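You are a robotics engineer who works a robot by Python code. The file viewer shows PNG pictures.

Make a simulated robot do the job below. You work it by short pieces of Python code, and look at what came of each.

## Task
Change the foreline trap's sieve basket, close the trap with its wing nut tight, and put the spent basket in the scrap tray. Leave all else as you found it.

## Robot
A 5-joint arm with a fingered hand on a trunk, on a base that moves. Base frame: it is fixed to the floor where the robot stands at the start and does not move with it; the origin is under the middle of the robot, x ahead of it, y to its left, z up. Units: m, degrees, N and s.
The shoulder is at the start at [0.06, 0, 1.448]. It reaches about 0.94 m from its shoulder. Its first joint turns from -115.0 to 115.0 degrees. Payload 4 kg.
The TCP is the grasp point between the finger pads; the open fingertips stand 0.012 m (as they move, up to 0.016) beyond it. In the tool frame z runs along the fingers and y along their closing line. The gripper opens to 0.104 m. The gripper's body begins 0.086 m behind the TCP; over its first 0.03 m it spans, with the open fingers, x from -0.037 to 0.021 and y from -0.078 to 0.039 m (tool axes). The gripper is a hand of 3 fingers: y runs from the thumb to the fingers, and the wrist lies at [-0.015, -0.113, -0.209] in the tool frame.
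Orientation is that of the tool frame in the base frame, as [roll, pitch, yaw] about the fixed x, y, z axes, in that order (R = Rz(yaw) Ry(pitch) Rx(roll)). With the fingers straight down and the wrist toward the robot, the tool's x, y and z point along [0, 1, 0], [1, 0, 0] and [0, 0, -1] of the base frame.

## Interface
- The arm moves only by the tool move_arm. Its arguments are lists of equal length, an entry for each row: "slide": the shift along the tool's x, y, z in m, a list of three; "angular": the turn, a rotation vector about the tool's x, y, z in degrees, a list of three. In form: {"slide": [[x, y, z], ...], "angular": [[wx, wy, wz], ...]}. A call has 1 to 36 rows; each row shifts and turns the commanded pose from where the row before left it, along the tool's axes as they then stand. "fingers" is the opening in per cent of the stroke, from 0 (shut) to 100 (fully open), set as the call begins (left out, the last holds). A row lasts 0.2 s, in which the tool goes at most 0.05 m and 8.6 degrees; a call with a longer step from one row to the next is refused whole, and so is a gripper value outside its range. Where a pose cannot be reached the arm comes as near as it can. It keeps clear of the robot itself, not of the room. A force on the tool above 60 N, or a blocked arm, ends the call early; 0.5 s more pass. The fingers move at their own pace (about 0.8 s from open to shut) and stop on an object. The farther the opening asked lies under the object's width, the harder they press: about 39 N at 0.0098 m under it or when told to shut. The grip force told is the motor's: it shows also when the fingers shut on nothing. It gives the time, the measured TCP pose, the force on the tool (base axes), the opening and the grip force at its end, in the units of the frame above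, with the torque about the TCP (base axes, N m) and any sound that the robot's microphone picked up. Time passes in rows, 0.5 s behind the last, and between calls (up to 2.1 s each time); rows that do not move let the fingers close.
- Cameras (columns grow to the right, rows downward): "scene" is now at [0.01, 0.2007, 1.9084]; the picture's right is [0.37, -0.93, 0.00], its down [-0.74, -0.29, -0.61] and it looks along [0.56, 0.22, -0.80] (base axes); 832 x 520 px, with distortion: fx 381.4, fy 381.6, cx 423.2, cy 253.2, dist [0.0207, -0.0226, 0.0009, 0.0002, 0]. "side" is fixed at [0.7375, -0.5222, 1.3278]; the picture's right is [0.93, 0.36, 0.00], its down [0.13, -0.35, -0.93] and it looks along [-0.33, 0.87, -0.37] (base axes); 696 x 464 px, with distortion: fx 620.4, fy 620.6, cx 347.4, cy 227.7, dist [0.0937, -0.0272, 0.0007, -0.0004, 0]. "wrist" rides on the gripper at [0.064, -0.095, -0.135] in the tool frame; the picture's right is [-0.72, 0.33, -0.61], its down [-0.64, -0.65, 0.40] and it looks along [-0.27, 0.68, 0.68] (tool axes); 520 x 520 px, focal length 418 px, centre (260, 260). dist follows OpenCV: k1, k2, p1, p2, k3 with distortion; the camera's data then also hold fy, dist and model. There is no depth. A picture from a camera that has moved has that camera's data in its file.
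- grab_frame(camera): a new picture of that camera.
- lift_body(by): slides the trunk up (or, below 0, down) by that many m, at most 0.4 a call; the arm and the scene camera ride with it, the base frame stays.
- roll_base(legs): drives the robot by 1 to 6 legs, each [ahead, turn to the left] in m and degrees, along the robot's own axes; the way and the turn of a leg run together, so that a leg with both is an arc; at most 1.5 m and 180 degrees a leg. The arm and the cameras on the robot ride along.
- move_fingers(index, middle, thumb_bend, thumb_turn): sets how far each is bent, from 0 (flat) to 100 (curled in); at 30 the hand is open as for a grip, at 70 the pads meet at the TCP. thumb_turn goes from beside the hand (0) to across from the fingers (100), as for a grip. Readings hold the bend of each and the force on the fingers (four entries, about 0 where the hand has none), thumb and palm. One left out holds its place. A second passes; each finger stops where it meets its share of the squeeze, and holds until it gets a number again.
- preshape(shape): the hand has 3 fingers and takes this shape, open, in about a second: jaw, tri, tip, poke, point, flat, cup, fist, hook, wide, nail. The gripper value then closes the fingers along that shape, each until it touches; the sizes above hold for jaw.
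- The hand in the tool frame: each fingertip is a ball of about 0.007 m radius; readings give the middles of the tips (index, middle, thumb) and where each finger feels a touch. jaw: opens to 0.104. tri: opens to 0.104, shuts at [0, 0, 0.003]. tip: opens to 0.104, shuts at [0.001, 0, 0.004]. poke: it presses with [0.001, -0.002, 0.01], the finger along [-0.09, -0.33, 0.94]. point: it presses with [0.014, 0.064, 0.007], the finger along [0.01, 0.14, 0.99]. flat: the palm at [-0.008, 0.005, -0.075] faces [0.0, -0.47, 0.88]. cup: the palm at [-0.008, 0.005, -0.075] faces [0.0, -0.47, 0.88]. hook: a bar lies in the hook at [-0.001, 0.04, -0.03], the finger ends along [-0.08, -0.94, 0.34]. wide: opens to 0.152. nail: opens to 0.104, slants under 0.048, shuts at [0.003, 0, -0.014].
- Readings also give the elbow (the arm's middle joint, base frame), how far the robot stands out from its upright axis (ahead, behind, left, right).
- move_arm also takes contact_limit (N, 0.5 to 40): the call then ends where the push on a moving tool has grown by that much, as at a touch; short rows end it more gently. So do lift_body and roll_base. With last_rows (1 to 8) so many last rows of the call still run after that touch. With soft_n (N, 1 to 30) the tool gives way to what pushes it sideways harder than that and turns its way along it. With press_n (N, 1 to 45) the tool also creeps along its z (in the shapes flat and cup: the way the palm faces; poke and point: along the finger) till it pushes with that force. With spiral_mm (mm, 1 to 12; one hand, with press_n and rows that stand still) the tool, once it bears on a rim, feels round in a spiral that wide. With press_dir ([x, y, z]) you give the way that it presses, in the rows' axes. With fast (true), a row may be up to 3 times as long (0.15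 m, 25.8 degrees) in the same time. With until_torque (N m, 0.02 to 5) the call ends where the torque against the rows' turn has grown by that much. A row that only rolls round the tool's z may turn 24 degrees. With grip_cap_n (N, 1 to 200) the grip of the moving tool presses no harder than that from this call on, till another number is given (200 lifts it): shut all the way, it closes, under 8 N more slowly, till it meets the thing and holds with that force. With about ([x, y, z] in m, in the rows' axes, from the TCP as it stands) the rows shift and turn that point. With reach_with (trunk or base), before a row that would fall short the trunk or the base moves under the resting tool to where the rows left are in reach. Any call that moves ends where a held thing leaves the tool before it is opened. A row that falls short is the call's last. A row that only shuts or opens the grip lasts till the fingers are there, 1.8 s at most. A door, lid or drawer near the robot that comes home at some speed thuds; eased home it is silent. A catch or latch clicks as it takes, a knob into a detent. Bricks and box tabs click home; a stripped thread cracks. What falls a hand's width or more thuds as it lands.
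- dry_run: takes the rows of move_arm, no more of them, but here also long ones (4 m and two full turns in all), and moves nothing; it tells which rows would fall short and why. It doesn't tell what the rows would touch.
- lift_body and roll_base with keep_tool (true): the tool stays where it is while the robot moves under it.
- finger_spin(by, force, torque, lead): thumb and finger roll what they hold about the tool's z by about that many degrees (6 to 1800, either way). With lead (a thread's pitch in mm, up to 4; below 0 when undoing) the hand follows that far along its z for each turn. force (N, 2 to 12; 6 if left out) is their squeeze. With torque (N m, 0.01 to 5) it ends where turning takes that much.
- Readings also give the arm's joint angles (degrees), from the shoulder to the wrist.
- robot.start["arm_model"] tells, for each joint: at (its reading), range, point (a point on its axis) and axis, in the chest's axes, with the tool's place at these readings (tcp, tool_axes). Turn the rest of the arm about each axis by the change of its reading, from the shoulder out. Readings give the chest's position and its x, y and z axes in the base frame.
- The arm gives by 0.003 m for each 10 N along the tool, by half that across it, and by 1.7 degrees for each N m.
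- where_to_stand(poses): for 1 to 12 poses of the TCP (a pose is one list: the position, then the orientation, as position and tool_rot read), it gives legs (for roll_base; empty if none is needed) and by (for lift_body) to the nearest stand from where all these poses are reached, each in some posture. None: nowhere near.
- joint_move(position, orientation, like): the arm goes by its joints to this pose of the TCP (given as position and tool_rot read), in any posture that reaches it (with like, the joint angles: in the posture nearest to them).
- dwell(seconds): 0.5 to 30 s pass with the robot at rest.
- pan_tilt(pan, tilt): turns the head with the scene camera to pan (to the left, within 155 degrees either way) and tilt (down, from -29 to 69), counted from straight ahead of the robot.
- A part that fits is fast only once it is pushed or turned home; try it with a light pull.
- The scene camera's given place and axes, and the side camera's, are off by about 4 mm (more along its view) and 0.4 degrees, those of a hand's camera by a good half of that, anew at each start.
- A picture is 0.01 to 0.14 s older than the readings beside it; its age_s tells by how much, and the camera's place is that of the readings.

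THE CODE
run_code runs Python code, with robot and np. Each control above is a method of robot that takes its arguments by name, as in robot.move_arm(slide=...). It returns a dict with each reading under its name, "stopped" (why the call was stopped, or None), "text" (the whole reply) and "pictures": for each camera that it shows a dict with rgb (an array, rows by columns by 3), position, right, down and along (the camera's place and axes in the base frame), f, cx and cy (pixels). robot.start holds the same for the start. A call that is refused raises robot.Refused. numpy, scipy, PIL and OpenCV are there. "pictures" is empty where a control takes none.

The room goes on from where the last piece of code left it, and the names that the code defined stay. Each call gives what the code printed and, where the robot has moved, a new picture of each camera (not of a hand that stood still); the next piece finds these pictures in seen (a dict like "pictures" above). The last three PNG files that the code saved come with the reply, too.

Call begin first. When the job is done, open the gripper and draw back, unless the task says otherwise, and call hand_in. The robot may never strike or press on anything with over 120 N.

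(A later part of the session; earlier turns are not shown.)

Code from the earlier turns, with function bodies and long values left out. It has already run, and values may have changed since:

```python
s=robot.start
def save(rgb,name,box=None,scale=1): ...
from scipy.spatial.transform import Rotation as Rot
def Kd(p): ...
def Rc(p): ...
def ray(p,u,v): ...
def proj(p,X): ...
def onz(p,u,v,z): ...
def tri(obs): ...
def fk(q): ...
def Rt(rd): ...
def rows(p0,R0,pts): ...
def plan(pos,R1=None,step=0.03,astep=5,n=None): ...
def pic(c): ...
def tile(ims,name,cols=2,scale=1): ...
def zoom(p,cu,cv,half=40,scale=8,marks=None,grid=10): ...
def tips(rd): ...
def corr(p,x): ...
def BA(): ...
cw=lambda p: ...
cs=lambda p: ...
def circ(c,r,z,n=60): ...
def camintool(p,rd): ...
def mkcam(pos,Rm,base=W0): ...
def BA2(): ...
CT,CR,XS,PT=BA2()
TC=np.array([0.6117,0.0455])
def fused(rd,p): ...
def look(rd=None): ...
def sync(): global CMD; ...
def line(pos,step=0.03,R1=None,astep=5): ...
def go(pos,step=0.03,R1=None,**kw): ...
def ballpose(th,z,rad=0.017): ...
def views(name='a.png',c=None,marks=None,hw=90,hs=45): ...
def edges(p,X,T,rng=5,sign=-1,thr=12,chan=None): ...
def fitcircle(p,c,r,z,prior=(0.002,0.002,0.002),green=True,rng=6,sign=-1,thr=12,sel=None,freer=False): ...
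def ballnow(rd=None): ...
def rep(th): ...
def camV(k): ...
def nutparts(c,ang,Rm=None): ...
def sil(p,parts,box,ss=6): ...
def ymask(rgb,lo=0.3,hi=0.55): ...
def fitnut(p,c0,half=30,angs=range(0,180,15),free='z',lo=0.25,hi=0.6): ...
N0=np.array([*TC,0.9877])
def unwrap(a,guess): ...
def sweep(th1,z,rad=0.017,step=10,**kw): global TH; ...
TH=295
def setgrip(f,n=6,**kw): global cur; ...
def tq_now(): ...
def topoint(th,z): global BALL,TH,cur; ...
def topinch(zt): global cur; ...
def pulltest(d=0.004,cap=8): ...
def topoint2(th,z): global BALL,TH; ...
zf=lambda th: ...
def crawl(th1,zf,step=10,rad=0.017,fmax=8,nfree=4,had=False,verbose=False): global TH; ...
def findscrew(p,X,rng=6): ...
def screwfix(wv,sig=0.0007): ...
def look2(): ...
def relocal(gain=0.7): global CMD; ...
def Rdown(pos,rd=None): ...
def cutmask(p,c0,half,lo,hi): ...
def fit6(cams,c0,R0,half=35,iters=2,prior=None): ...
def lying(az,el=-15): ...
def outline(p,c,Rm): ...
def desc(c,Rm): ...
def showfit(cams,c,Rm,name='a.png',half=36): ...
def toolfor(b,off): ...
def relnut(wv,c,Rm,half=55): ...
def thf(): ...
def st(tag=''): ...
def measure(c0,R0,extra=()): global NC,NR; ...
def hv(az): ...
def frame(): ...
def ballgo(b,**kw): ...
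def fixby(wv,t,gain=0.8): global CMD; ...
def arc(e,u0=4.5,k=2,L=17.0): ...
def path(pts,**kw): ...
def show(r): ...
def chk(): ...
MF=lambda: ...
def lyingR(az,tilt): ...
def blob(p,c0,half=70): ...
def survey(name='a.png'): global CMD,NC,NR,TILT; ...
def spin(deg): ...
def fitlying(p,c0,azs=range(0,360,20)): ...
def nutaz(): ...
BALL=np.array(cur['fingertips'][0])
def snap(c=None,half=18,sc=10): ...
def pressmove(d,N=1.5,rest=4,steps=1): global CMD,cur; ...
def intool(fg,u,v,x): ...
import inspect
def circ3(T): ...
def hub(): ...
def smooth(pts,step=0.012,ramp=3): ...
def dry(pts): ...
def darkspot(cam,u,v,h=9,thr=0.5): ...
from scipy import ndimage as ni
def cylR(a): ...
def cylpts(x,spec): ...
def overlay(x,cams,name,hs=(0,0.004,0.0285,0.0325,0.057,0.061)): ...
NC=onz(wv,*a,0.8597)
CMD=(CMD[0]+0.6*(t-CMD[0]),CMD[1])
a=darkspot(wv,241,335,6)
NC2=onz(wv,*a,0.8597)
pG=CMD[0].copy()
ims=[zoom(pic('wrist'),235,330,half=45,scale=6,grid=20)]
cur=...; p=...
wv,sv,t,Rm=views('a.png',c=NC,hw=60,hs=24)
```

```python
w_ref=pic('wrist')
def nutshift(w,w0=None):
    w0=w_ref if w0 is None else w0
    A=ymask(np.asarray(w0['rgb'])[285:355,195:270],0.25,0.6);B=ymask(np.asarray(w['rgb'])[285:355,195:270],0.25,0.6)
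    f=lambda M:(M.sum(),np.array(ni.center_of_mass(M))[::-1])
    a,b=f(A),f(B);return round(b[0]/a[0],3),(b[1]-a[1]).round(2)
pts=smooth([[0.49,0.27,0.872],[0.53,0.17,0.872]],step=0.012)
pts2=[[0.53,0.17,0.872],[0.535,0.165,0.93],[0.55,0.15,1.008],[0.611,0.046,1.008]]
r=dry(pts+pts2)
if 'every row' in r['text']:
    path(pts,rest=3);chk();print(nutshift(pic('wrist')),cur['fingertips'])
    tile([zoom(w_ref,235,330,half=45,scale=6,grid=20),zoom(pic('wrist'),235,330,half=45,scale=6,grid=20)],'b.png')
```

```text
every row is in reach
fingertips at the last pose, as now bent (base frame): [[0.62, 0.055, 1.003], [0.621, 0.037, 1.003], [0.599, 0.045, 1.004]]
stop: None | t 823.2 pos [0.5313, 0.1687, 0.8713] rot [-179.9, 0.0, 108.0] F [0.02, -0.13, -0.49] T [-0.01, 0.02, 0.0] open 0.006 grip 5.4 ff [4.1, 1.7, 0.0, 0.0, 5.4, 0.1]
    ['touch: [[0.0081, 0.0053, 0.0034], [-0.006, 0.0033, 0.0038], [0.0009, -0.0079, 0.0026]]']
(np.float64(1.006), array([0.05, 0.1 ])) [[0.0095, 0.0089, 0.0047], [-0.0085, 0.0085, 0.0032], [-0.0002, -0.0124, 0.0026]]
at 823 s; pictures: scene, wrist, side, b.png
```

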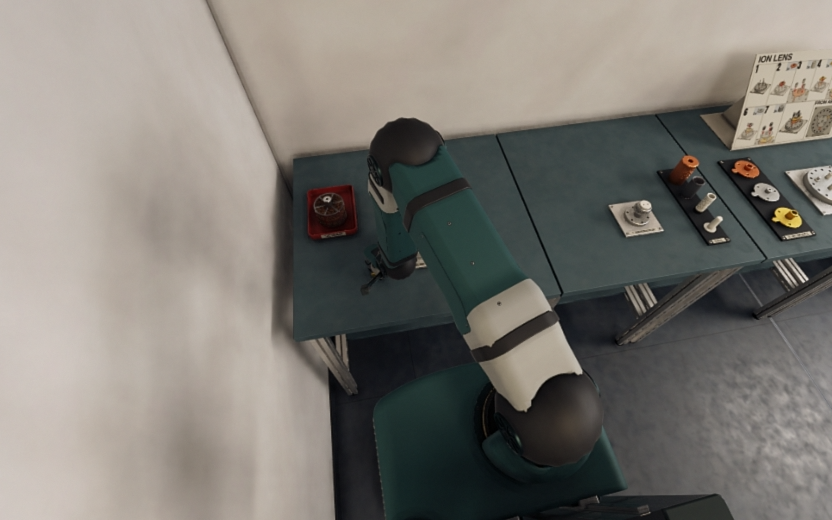

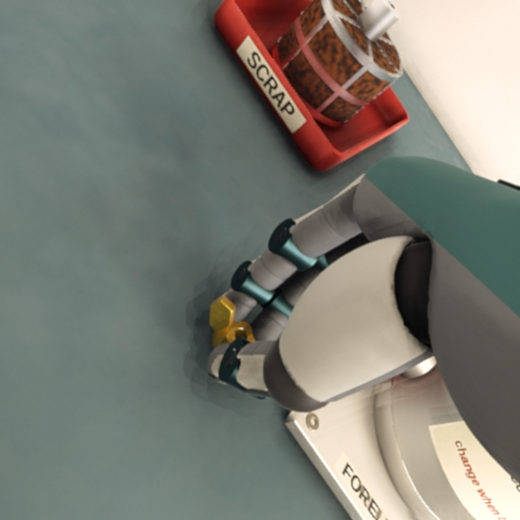

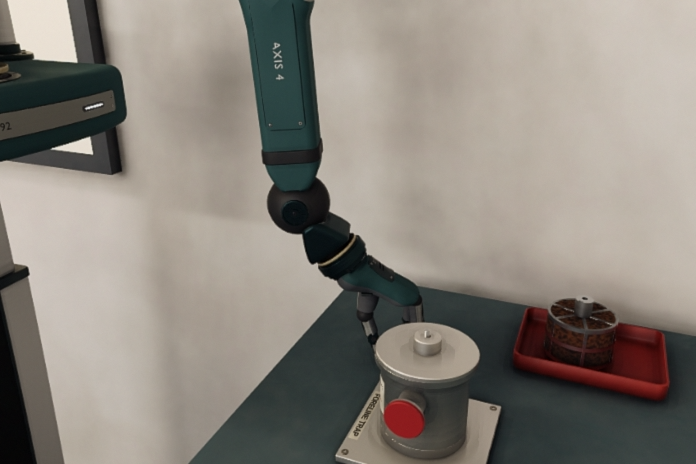

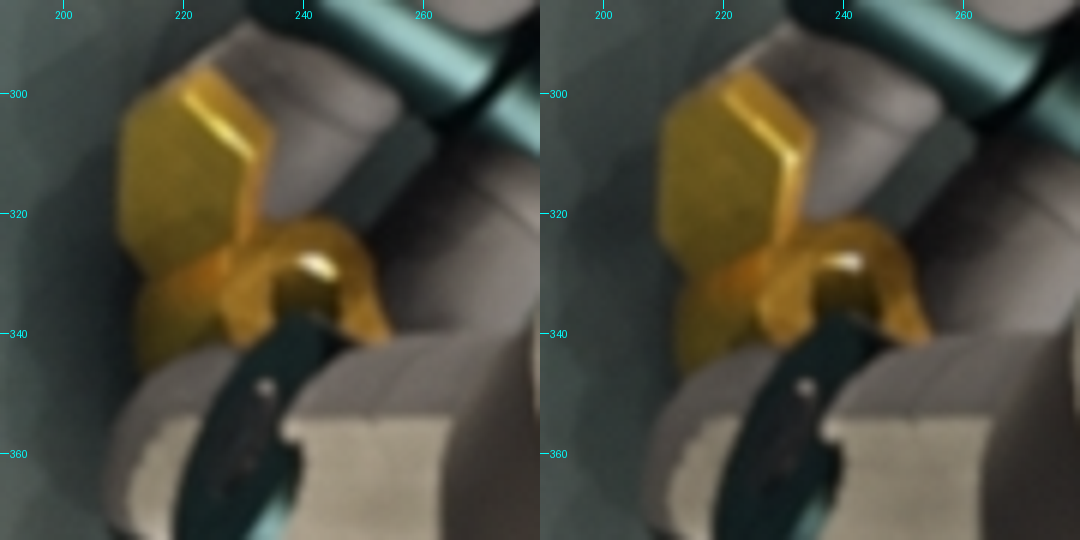

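```python
pts=smooth([[0.535,0.165,0.93],[0.55,0.15,1.008],[0.60,0.065,1.009],[0.6108,0.0465,1.005]],step=0.012)
print(len(pts))
path(pts,rest=3);chk();print(nutshift(pic('wrist')),cur['fingertips'])
wv,sv,t,Rm,n,res=look2();print(t,CMD[0],n,res)
c0=t+Rm@np.array([-0.0008,0.001,0.003])
print(c0,fitnut(sv,c0,free='rz'))
tile([zoom(wv,235,335,half=60,scale=6,grid=20),zoom(sv,427,322,half=24,scale=15,grid=10)],'b.png')
```

```text
25
stop: None | t 828.9 pos [0.6128, 0.0454, 1.0046] rot [179.8, 0.0, 93.2] F [0.41, 0.34, -0.56] T [0.0, 0.02, 0.03] open 0.006 grip 4.9 ff [4.1, 1.6, 0.0, 0.1, 5.4, 0.0]
    ['touch: [[0.008, 0.0052, 0.0043], [-0.0066, 0.0043, 0.004], [0.0014, -0.0067, 0.003]]']
(np.float64(1.053), array([-0.23,  0.94])) [[0.0095, 0.0089, 0.0047], [-0.0085, 0.0085, 0.0032], [-0.0002, -0.0124, 0.0026]]
[0.6119 0.0467 1.0042] [0.6108 0.0465 1.005 ] 1 [-0.2  0.1]
[0.613  0.0459 1.0012] (np.float64(81.5), array([0.6119, 0.0455, 1.0029]), np.float64(57.5))
at 829 s; pictures: scene, wrist, side, b.png
```

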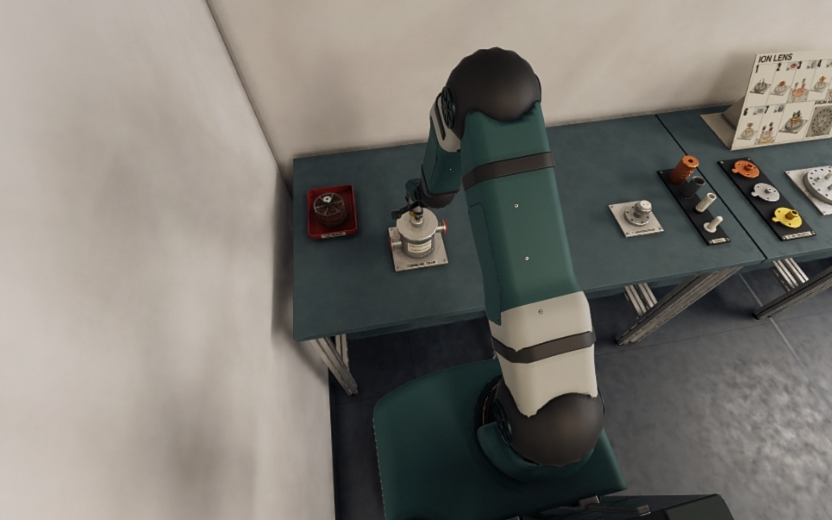

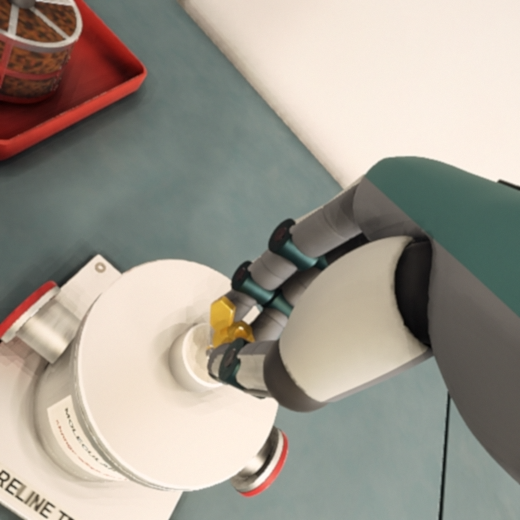

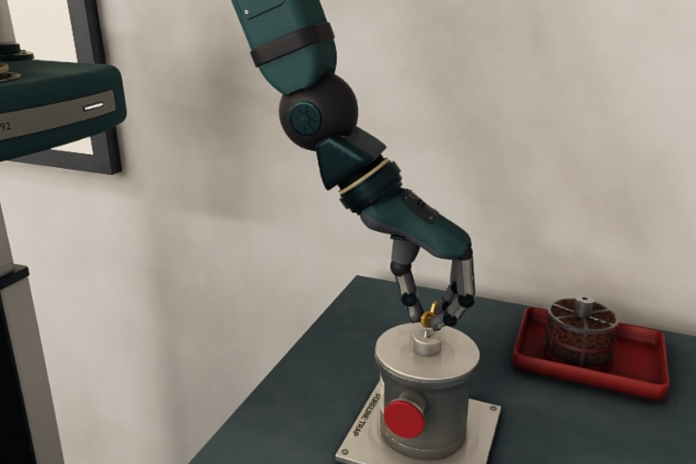

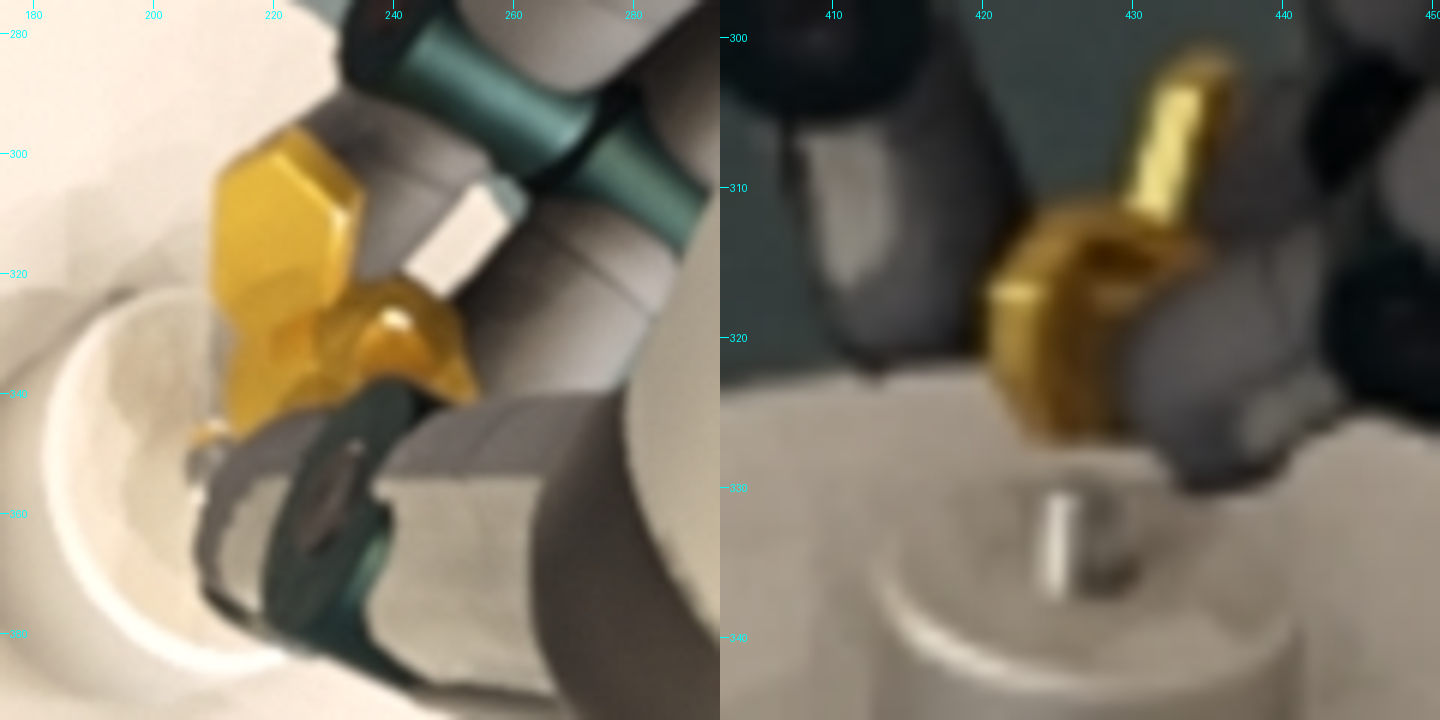

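```python
top,e=tri([(wv,240.3,335.3),(sv,428.7,314.8)]);print(top,e,'tool',(top-t)@Rm)
print('stud px',proj(sv,np.array([*TC,0.984])),proj(sv,np.array([*TC,0.977])))
Rn=Rot.from_euler('z',78,degrees=True).as_matrix()
M=np.vstack(nutparts(top,0,Rn)+[circ(TC,0.015,0.977),circ(TC,0.003,0.984,12),circ(TC,0.055,0.9613)])
tile([zoom(wv,225,335,half=60,scale=6,grid=20,marks=proj(wv,M)),zoom(sv,427,322,half=24,scale=15,grid=10,marks=proj(sv,M))],'b.png')
```

```text
[0.6127 0.0467 1.0017] [0.0001, 0.0001] tool [-0.0001  0.0008  0.0025]
stud px [[426.9222 329.7793]] [[426.648  335.5173]]
at 829 s; pictures: b.png
```

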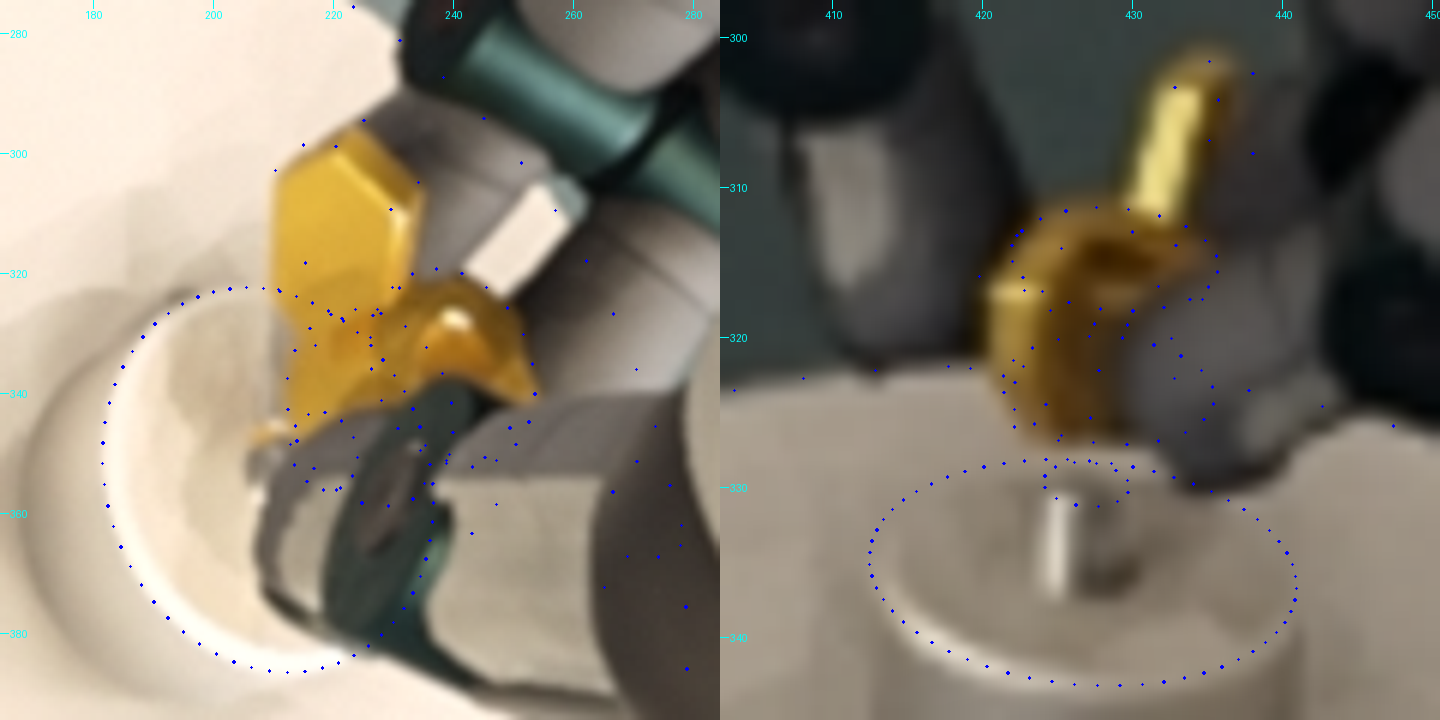

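```python
NOFF=(top-t)@Rm
dz=top[2]-CMD[0][2]   # hub top = CMD z + dz
p=CMD[0].copy();go([p[0]-0.001,p[1]-0.0012,0.9962-dz],step=0.003,rest=4);chk()
wv,sv,t,Rm,n,res=look2();print(t,t+Rm@NOFF,n,res,fitnut(sv,np.array([*TC,0.996]),free='rz'))
Rn=Rot.from_euler('z',80,degrees=True).as_matrix()
M=np.vstack(nutparts(np.array([*TC,0.9962]),0,Rn)+[circ(TC,0.015,0.977),circ(TC,0.003,0.984,12)])
tile([zoom(wv,225,335,half=60,scale=6,grid=20,marks=proj(wv,M)),zoom(sv,427,322,half=24,scale=15,grid=10,marks=proj(sv,M))],'b.png')
```

```text
stop: None | t 830.2 pos [0.6112, 0.0434, 0.9989] rot [179.8, 0.1, 93.2] F [-0.25, -0.18, -0.31] T [0.04, 0.02, -0.01] open 0.006 grip 5.4 ff [4.2, 1.7, 0.0, 0.0, 5.3, 0.0]
    ['touch: [[0.0077, 0.0053, 0.004], [-0.0061, 0.0041, 0.0045], [0.0012, -0.0066, 0.0027]]']
[0.6104 0.045  0.9991] [0.6112 0.0449 0.9966] 1 [-0.4 -0. ] (np.float64(81.3), array([0.6104, 0.045 , 0.9968]), np.float64(56.7))
at 830 s; pictures: scene, wrist, side, b.png
```

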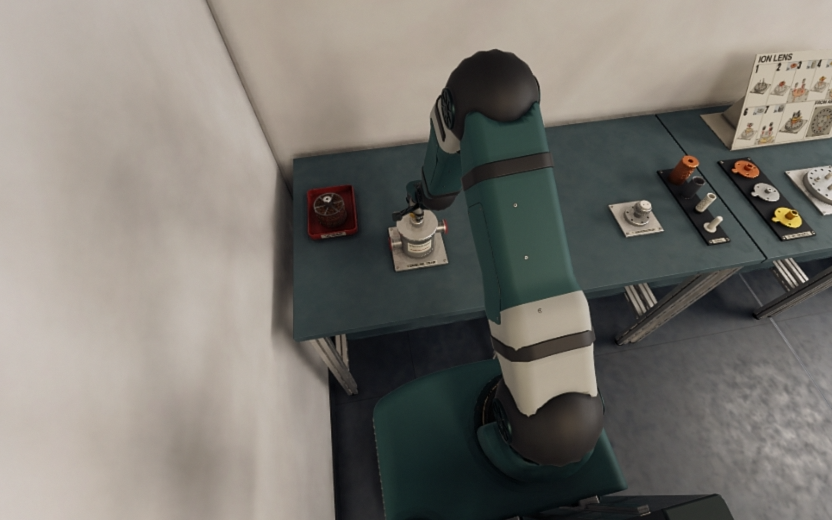

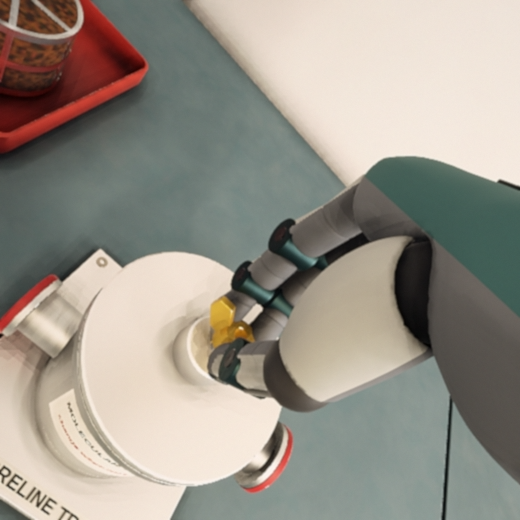

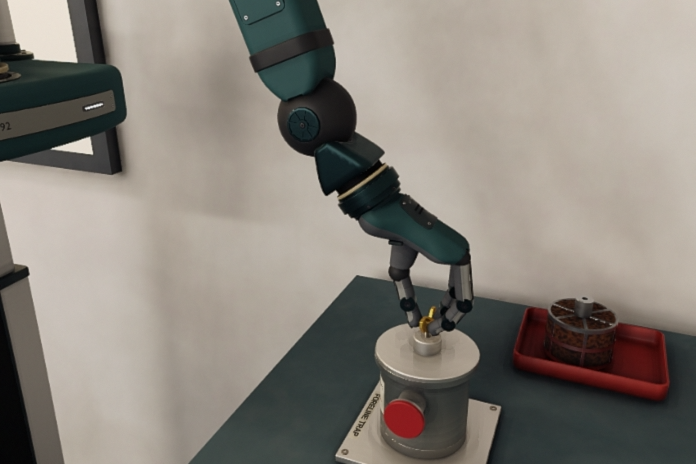

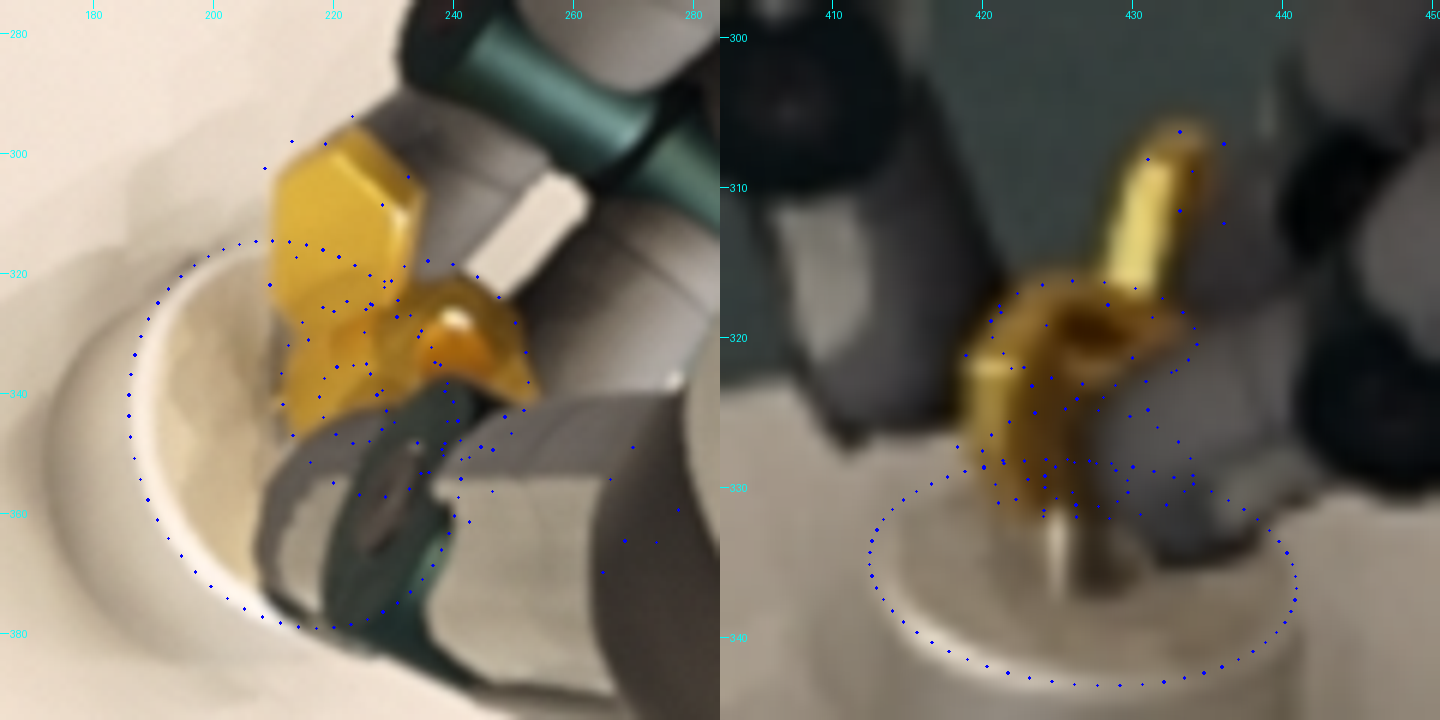

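```python
p=CMD[0].copy();go(p+[0.0006,0.0005,0],rest=2,quiet=True)
for i in range(10):
    p=CMD[0].copy();go(p+[0,0,-0.0007],rest=3,quiet=True)
    print(round(CMD[0][2]+dz,4),cur['position'],MF(),cur['finger forces'],cur['opening'])
    if cur['stopped'] or MF()[2]>0.7: break
wv,sv,t,Rm,n,res=look2();print(t,t+Rm@NOFF,n,res,fitnut(sv,np.array([*TC,0.993]),free='rz'))
M=np.vstack(nutparts(np.array([*TC,0.9922]),0,Rn)+[circ(TC,0.015,0.977)])
tile([zoom(wv,225,335,half=60,scale=6,grid=20,marks=proj(wv,M)),zoom(sv,427,322,half=24,scale=15,grid=10,marks=proj(sv,M))],'b.png')
```

```text
0.9955 [0.611, 0.0455, 0.9983] [-0.01 -0.01 -0.25] [4.3, 1.6, 0.0, 0.0, 5.3, 0.0] 0.006
0.9948 [0.6107, 0.0459, 0.9977] [ 0.27 -0.18  0.07] [4.1, 1.7, 0.0, 0.0, 5.2, 0.0] 0.006
0.9941 [0.6107, 0.0459, 0.9978] [ 0.43  0.07 -0.38] [4.2, 1.6, 0.1, 0.0, 5.3, 0.1] 0.006
0.9934 [0.6122, 0.0447, 0.996] [-0.46 -1.02 -0.17] [3.9, 1.8, 0.1, 0.0, 5.5, 0.0] 0.006
0.9927 [0.6122, 0.0447, 0.996] [-0.28 -0.8  -0.01] [3.9, 1.8, 0.0, 0.1, 5.6, 0.0] 0.006
0.992 [0.6112, 0.0458, 0.9956] [-0.93 -1.27 -0.77] [3.8, 2.0, 0.0, 0.1, 5.7, 0.0] 0.006
0.9913 [0.6111, 0.0458, 0.9951] [-0.74 -0.84  1.46] [4.4, 2.2, 0.1, 0.0, 6.3, 0.0] 0.0061
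[0.6106 0.0455 0.9943] [0.6114 0.0455 0.9918] 1 [-0.1  0.1] (np.float64(81.6), array([0.6104, 0.045 , 0.9919]), np.float64(55.5))
at 838 s; pictures: scene, wrist, side, b.png
```

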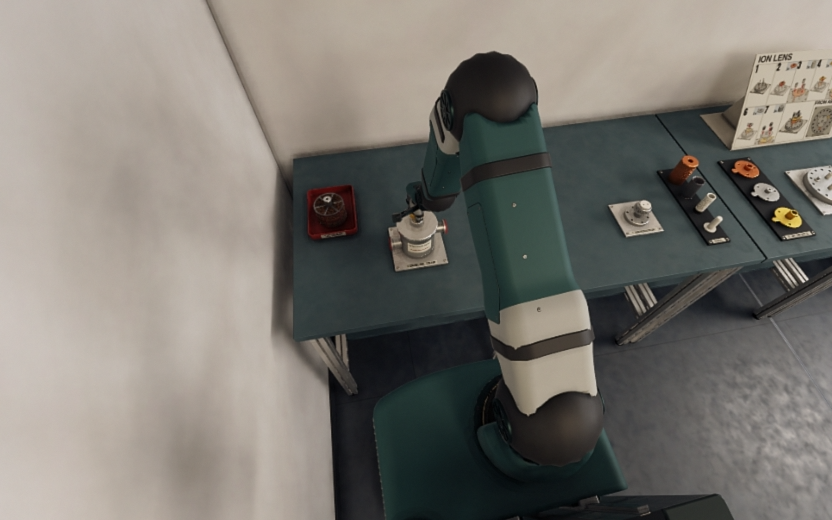

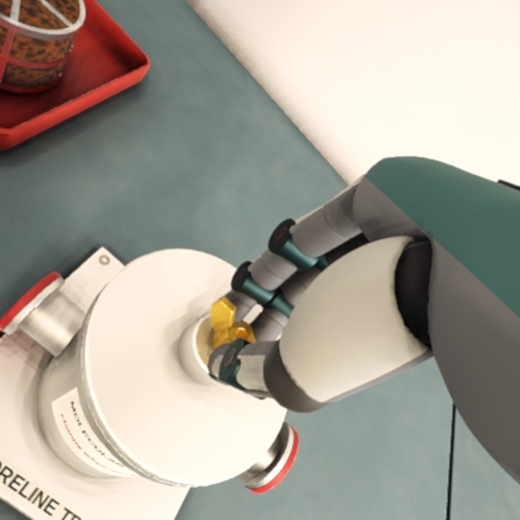

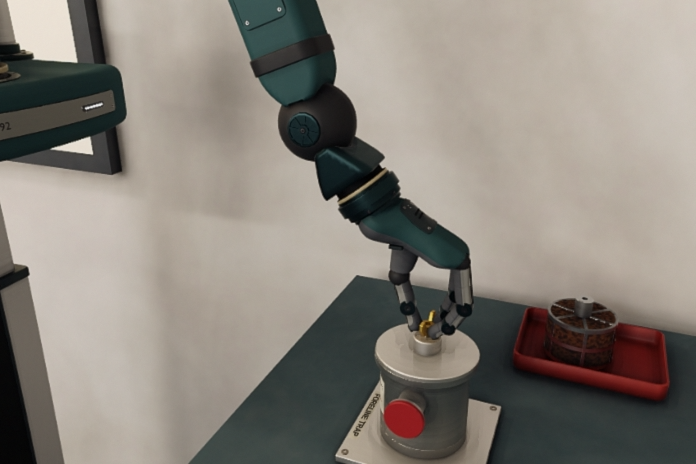

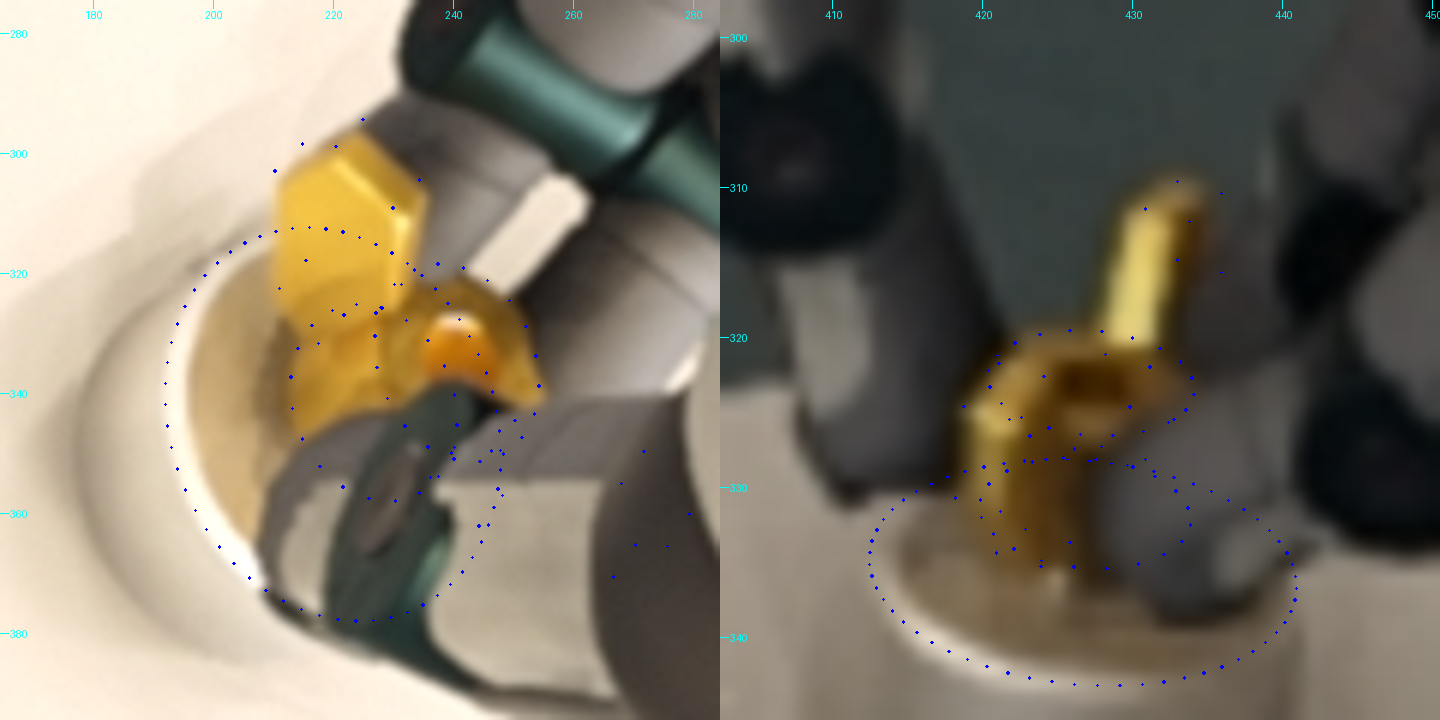

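```python
p=CMD[0].copy();go(p+[-0.0003,-0.0004,0],rest=4)
pS=CMD[0].copy()
for d in (0.0007,0.0014,0.0021,0.0028):
    go(pS+[0,0,d],rest=4,quiet=True);print(d,cur['position'],MF(),cur['finger forces'],fitnut(corr(pic('side'),XS),np.array([*TC,0.992]),free='rz'))
    if MF()[2]<-1.5: break
go(pS+[0,0,0.0002],step=0.001,rest=4);print(fitnut(corr(pic('side'),XS),np.array([*TC,0.992]),free='rz'))
```

```text
stop: None | t 838.7 pos [0.611, 0.0461, 0.9952] rot [179.7, 0.1, 93.2] F [-0.38, -0.54, 1.98] T [0.0, 0.01, -0.01] open 0.0052 grip 6.8 ff [5.8, 3.2, 0.1, 0.0, 7.7, 0.0]
    ['touch: [[0.0059, 0.005, 0.004], [-0.0061, 0.0044, 0.0043], [0.0009, -0.0063, 0.0031]]']
0.0007 [0.6109, 0.0461, 0.9954] [-0.21 -0.82  0.92] [5.8, 3.3, 0.1, 0.0, 7.6, 0.0] (np.float64(81.9), array([0.6103, 0.045 , 0.9918]), np.float64(55.9))
0.0014 [0.6113, 0.0461, 0.9958] [-1.96 -0.95 -1.06] [4.6, 2.7, 0.1, 0.0, 7.8, 0.0] (np.float64(81.9), array([0.6103, 0.045 , 0.9918]), np.float64(55.3))
0.0021 [0.6111, 0.0461, 0.996] [-1.44 -0.91 -2.78] [5.0, 2.8, 0.0, 0.0, 7.4, 0.1] (np.float64(82.0), array([0.6103, 0.045 , 0.9918]), np.float64(56.4))
stop: None | t 843.3 pos [0.6112, 0.0462, 0.9952] rot [179.7, 0.1, 93.2] F [-1.0, -1.09, 1.56] T [0.02, 0.02, 0.0] open 0.005 grip 7.4 ff [5.4, 3.3, 0.1, 0.1, 7.6, 0.0]
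    ['touch: [[0.006, 0.0046, 0.0035], [-0.0058, 0.0039, 0.0044], [0.0011, -0.0069, 0.0024]]']
(np.float64(81.8), array([0.6103, 0.045 , 0.9918]), np.float64(55.5))
at 843 s; pictures: scene, wrist, side
```

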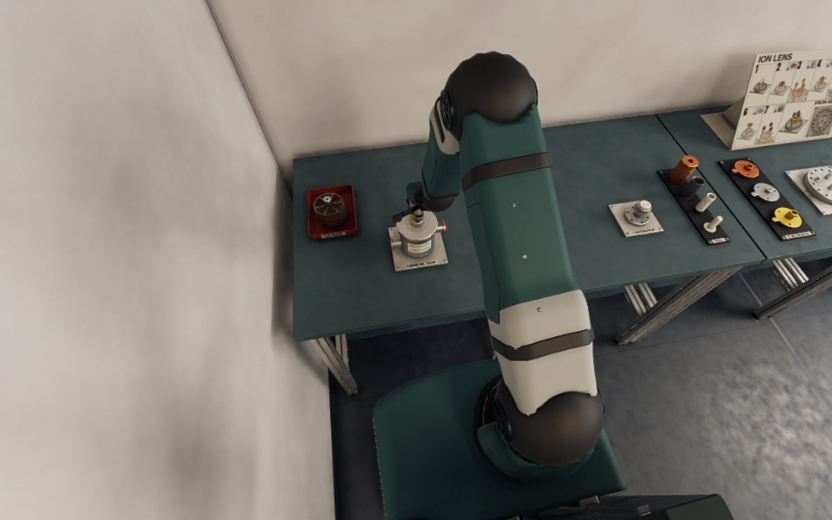

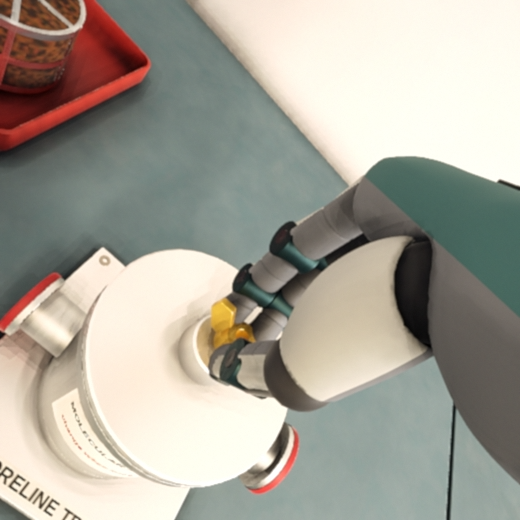

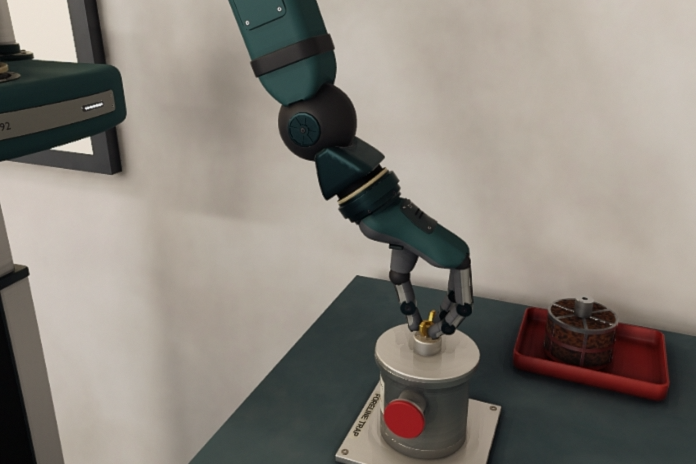

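```python
setgrip(14,n=4);setgrip(30,n=4)
if cur['stopped']: sync()
p=CMD[0].copy();go(p+[0,0,0.035],step=0.007,rest=3,contact_limit=3);chk()
sv=corr(pic('side'),XS);print(fitnut(sv,np.array([*TC,0.992]),free='rz'),N0)
views('a.png',c=np.array([*TC,0.99]),hw=60,hs=24);
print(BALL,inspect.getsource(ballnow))
```

```text
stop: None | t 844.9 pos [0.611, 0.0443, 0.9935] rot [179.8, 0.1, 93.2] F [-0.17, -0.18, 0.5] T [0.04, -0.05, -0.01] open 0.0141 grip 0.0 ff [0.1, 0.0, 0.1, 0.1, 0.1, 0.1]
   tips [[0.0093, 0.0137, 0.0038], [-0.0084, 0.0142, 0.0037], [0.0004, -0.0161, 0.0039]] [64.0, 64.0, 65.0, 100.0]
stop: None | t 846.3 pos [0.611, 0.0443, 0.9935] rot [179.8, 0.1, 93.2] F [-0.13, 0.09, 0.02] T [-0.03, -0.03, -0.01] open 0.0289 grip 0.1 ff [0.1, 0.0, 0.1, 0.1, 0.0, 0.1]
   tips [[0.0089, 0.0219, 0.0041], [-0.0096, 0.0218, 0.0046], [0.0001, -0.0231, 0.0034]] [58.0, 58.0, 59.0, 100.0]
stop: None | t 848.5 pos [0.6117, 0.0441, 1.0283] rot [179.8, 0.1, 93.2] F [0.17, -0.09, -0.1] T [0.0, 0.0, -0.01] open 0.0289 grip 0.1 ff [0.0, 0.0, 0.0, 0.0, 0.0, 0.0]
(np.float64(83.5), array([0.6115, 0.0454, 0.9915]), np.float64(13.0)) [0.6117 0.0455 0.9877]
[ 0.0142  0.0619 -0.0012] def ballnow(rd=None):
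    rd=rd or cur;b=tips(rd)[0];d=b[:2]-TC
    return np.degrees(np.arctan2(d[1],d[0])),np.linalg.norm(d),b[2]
at 849 s; pictures: scene, wrist, side, a.png
```

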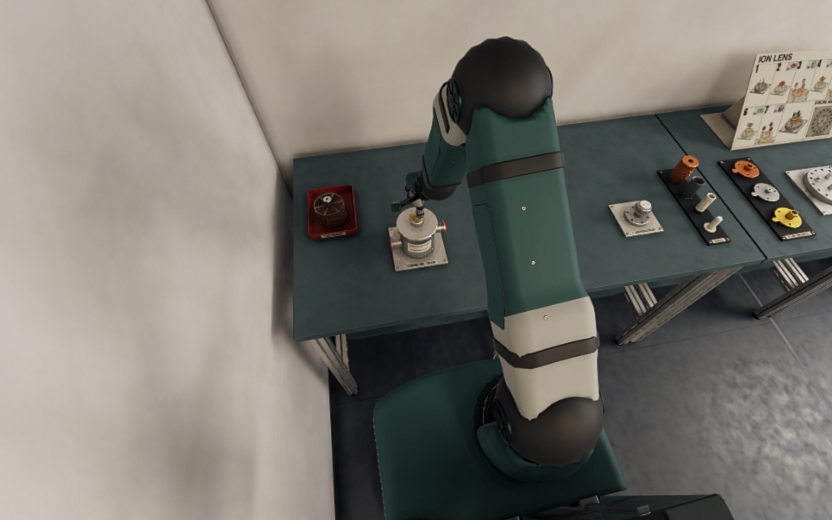

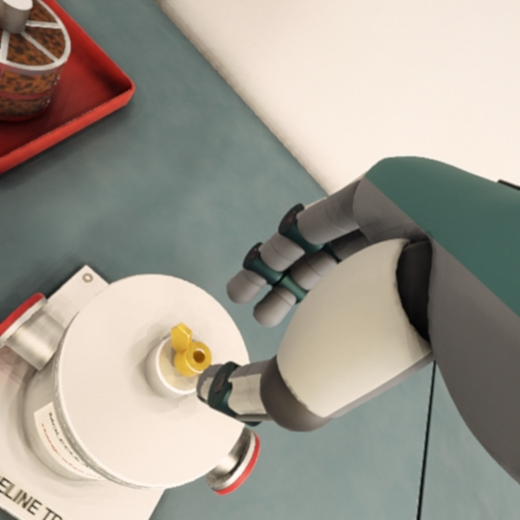

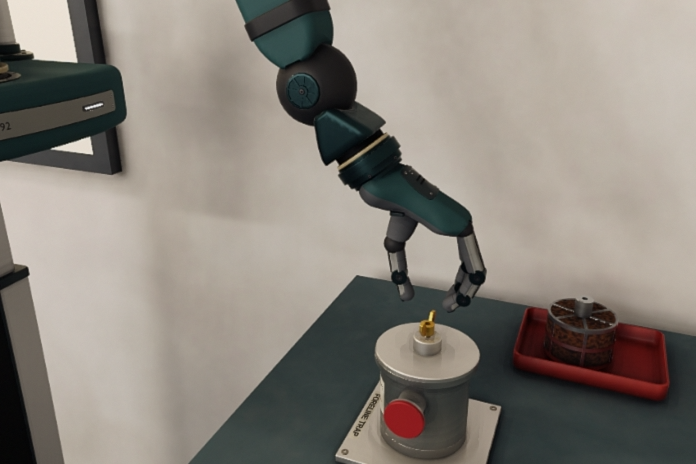

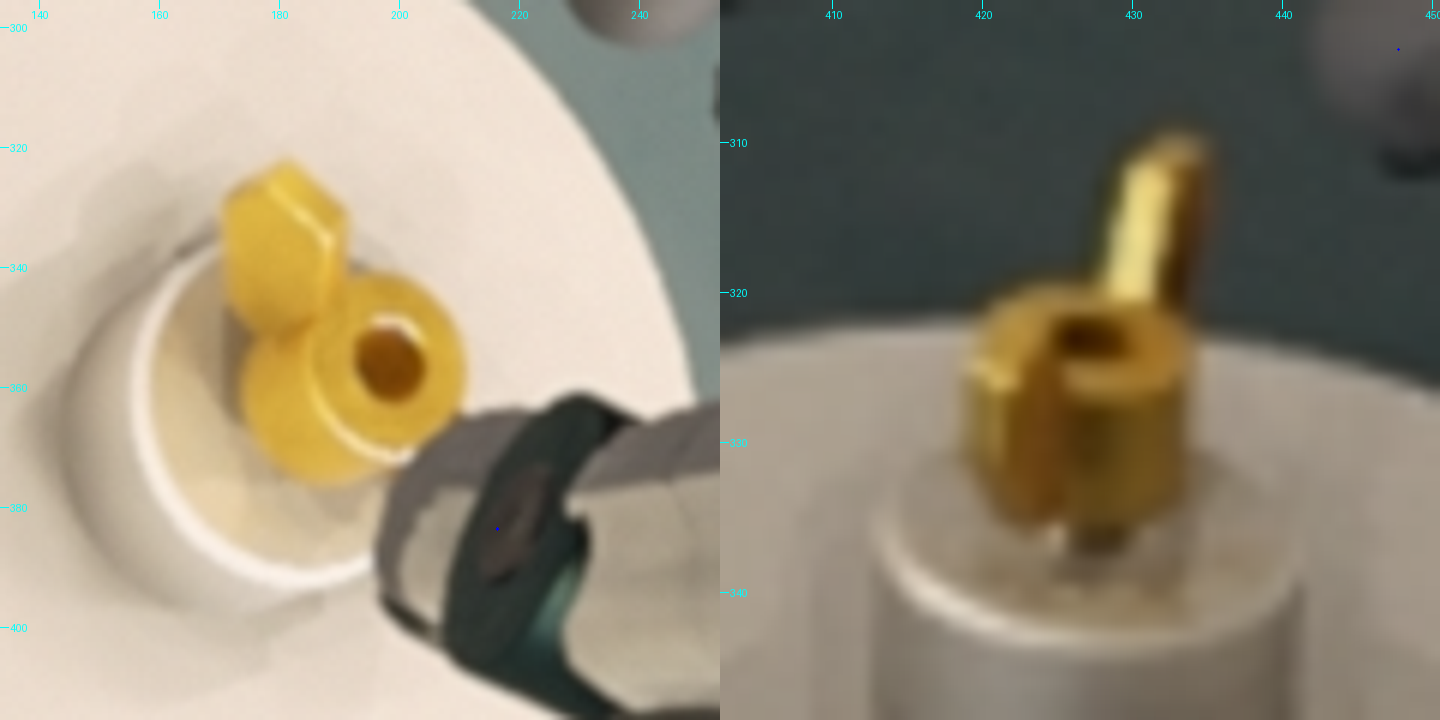

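```python
p=CMD[0].copy();go([0.575,0.04,1.045],step=0.015,rest=1);chk()
cur=robot.preshape(shape='point');cur=robot.dwell(seconds=1.5);show(cur);print(cur['fingertips'])
topoint2(140,0.9930)
zf=lambda th:0.9930+(th-140)/360*0.001
why=crawl(30,zf,step=10,fmax=6,verbose=True)
print(fitnut(corr(pic('side'),XS),np.array([*TC,0.9915]),free='rz'))
views('a.png',c=np.array([*TC,0.99]),hw=60,hs=24);
```

```text
stop: None | t 849.5 pos [0.5756, 0.0398, 1.0436] rot [179.7, 0.1, 92.7] F [0.1, -0.2, 0.3] T [0.01, 0.02, 0.0] open 0.0289 grip 0.0 ff [0.1, 0.0, 0.0, 0.0, 0.0, 0.0]
stop: None | t 852.6 pos [0.5762, 0.0401, 1.0427] rot [180.0, 0.0, 92.7] F [0.13, 0.05, -0.06] T [0.0, -0.01, 0.01] open 0.096 grip 0.1 ff [0.1, 0.0, 0.1, 0.0, 0.0, 0.0]
[[0.0138, 0.0627, -0.0002], [-0.0102, -0.0073, -0.0585], [0.0168, 0.0306, -0.0263]]
true-CMD [ 0.0008  0.0004 -0.0013] screws 3 [-0.1  0.  -0.4 -0.1  0.4  0. ] rot err [ 0.01 -0.09 -0.06]
cmd 140 ball 141 r 16.8 z 0.9913 F [ 0.47  0.1  -0.12] tq -0.006 tip [0.0141, 0.0613, 0.0003] ff 0.0 None ['stops so far: 1, the hardest at 86 N']
130:-3/0.0 (['stops so far: 1, the hardest at 86 N'], None)
(np.float64(83.6), array([0.6114, 0.0454, 0.9915]), np.float64(18.9))
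at 856 s; pictures: scene, wrist, side, a.png
```

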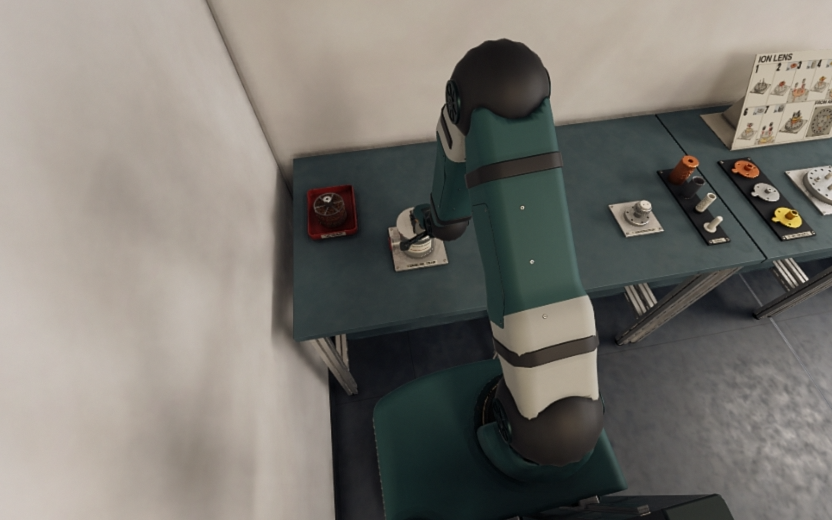

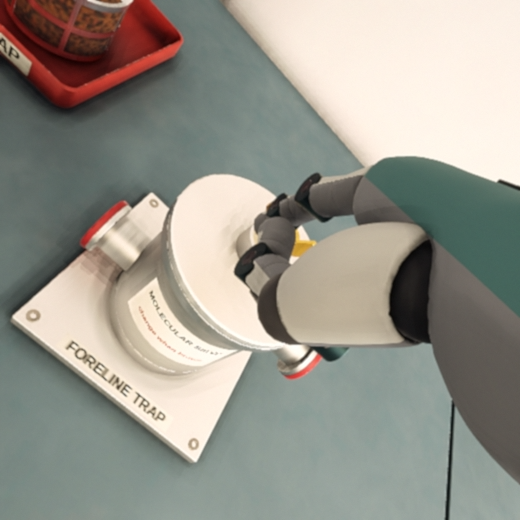

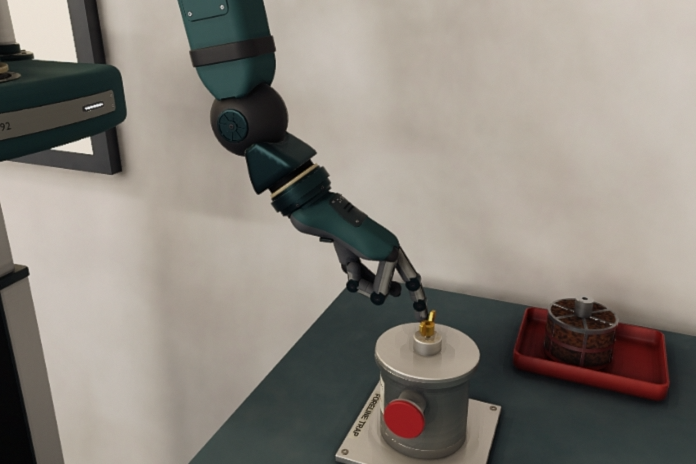

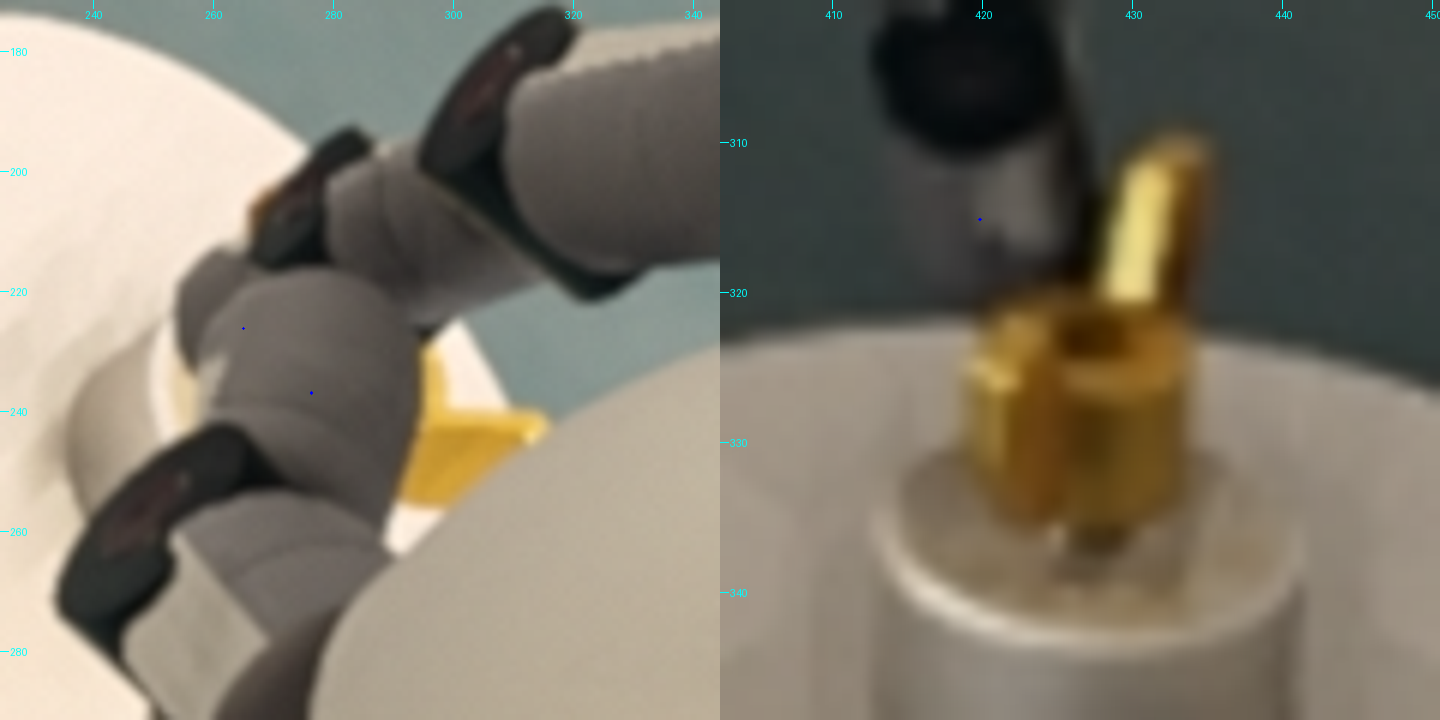

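```python
def extra():
    return [l for l in cur['text'].split('\n') if l.split(':')[0] not in s and not l.startswith(('mean force','joints allow','touch','stops so far'))]
def crawl(th1,zf,step=10,rad=0.017,fmax=8,nfree=4,had=False,verbose=False,rest=2):
    global TH
    sg=np.sign(th1-TH);log=[];free=0;why=None
    while sg*(th1-TH)>0.1:
        TH=TH+sg*min(step,abs(th1-TH))
        path([ballpose(TH,zf(TH),rad)],rest=rest,quiet=True)
        tq,F=tq_now();ff=cur['finger forces'][0]
        log.append(f"{TH:.0f}:{tq*1000:.0f}/{ff}")
        snd=extra()
        if snd or cur['stopped']: why=str((snd,cur['stopped']));break
        if np.linalg.norm(F)>fmax or ff>fmax: why='HIGH '+str(F);break
        if ff>0.8: had=True;free=0
        elif had: free+=1
        if free>=nfree: why='FREE';break
    print(' '.join(log if verbose else log[-12:]),why);return why
why=crawl(20,zf,step=10,fmax=6,verbose=True,nfree=99)
rep(TH)
print(fitnut(corr(pic('side'),XS),np.array([*TC,0.9915]),free='rz'))
views('a.png',c=np.array([*TC,0.99]),hw=60,hs=24);
```

```text
120:3/0.0 110:38/3.0 100:47/2.5 90:40/2.0 80:25/1.4 70:33/1.9 60:41/2.4 50:47/2.0 40:42/2.0 30:40/2.2 20:38/2.3 None
cmd 20 ball 24 r 18.0 z 0.9928 F [-0.94  1.86 -0.01] tq 0.038 tip [0.0135, 0.0623, -0.0005] ff 2.3 None ['touch: [[0.0082, 0.0609, -0.0043], -, -]', 'stops so far: 1, the hardest at 86 N']
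(np.float64(178.9), array([0.6117, 0.0455, 0.9915]), np.float64(19.8))
at 866 s; pictures: scene, wrist, side, a.png
```

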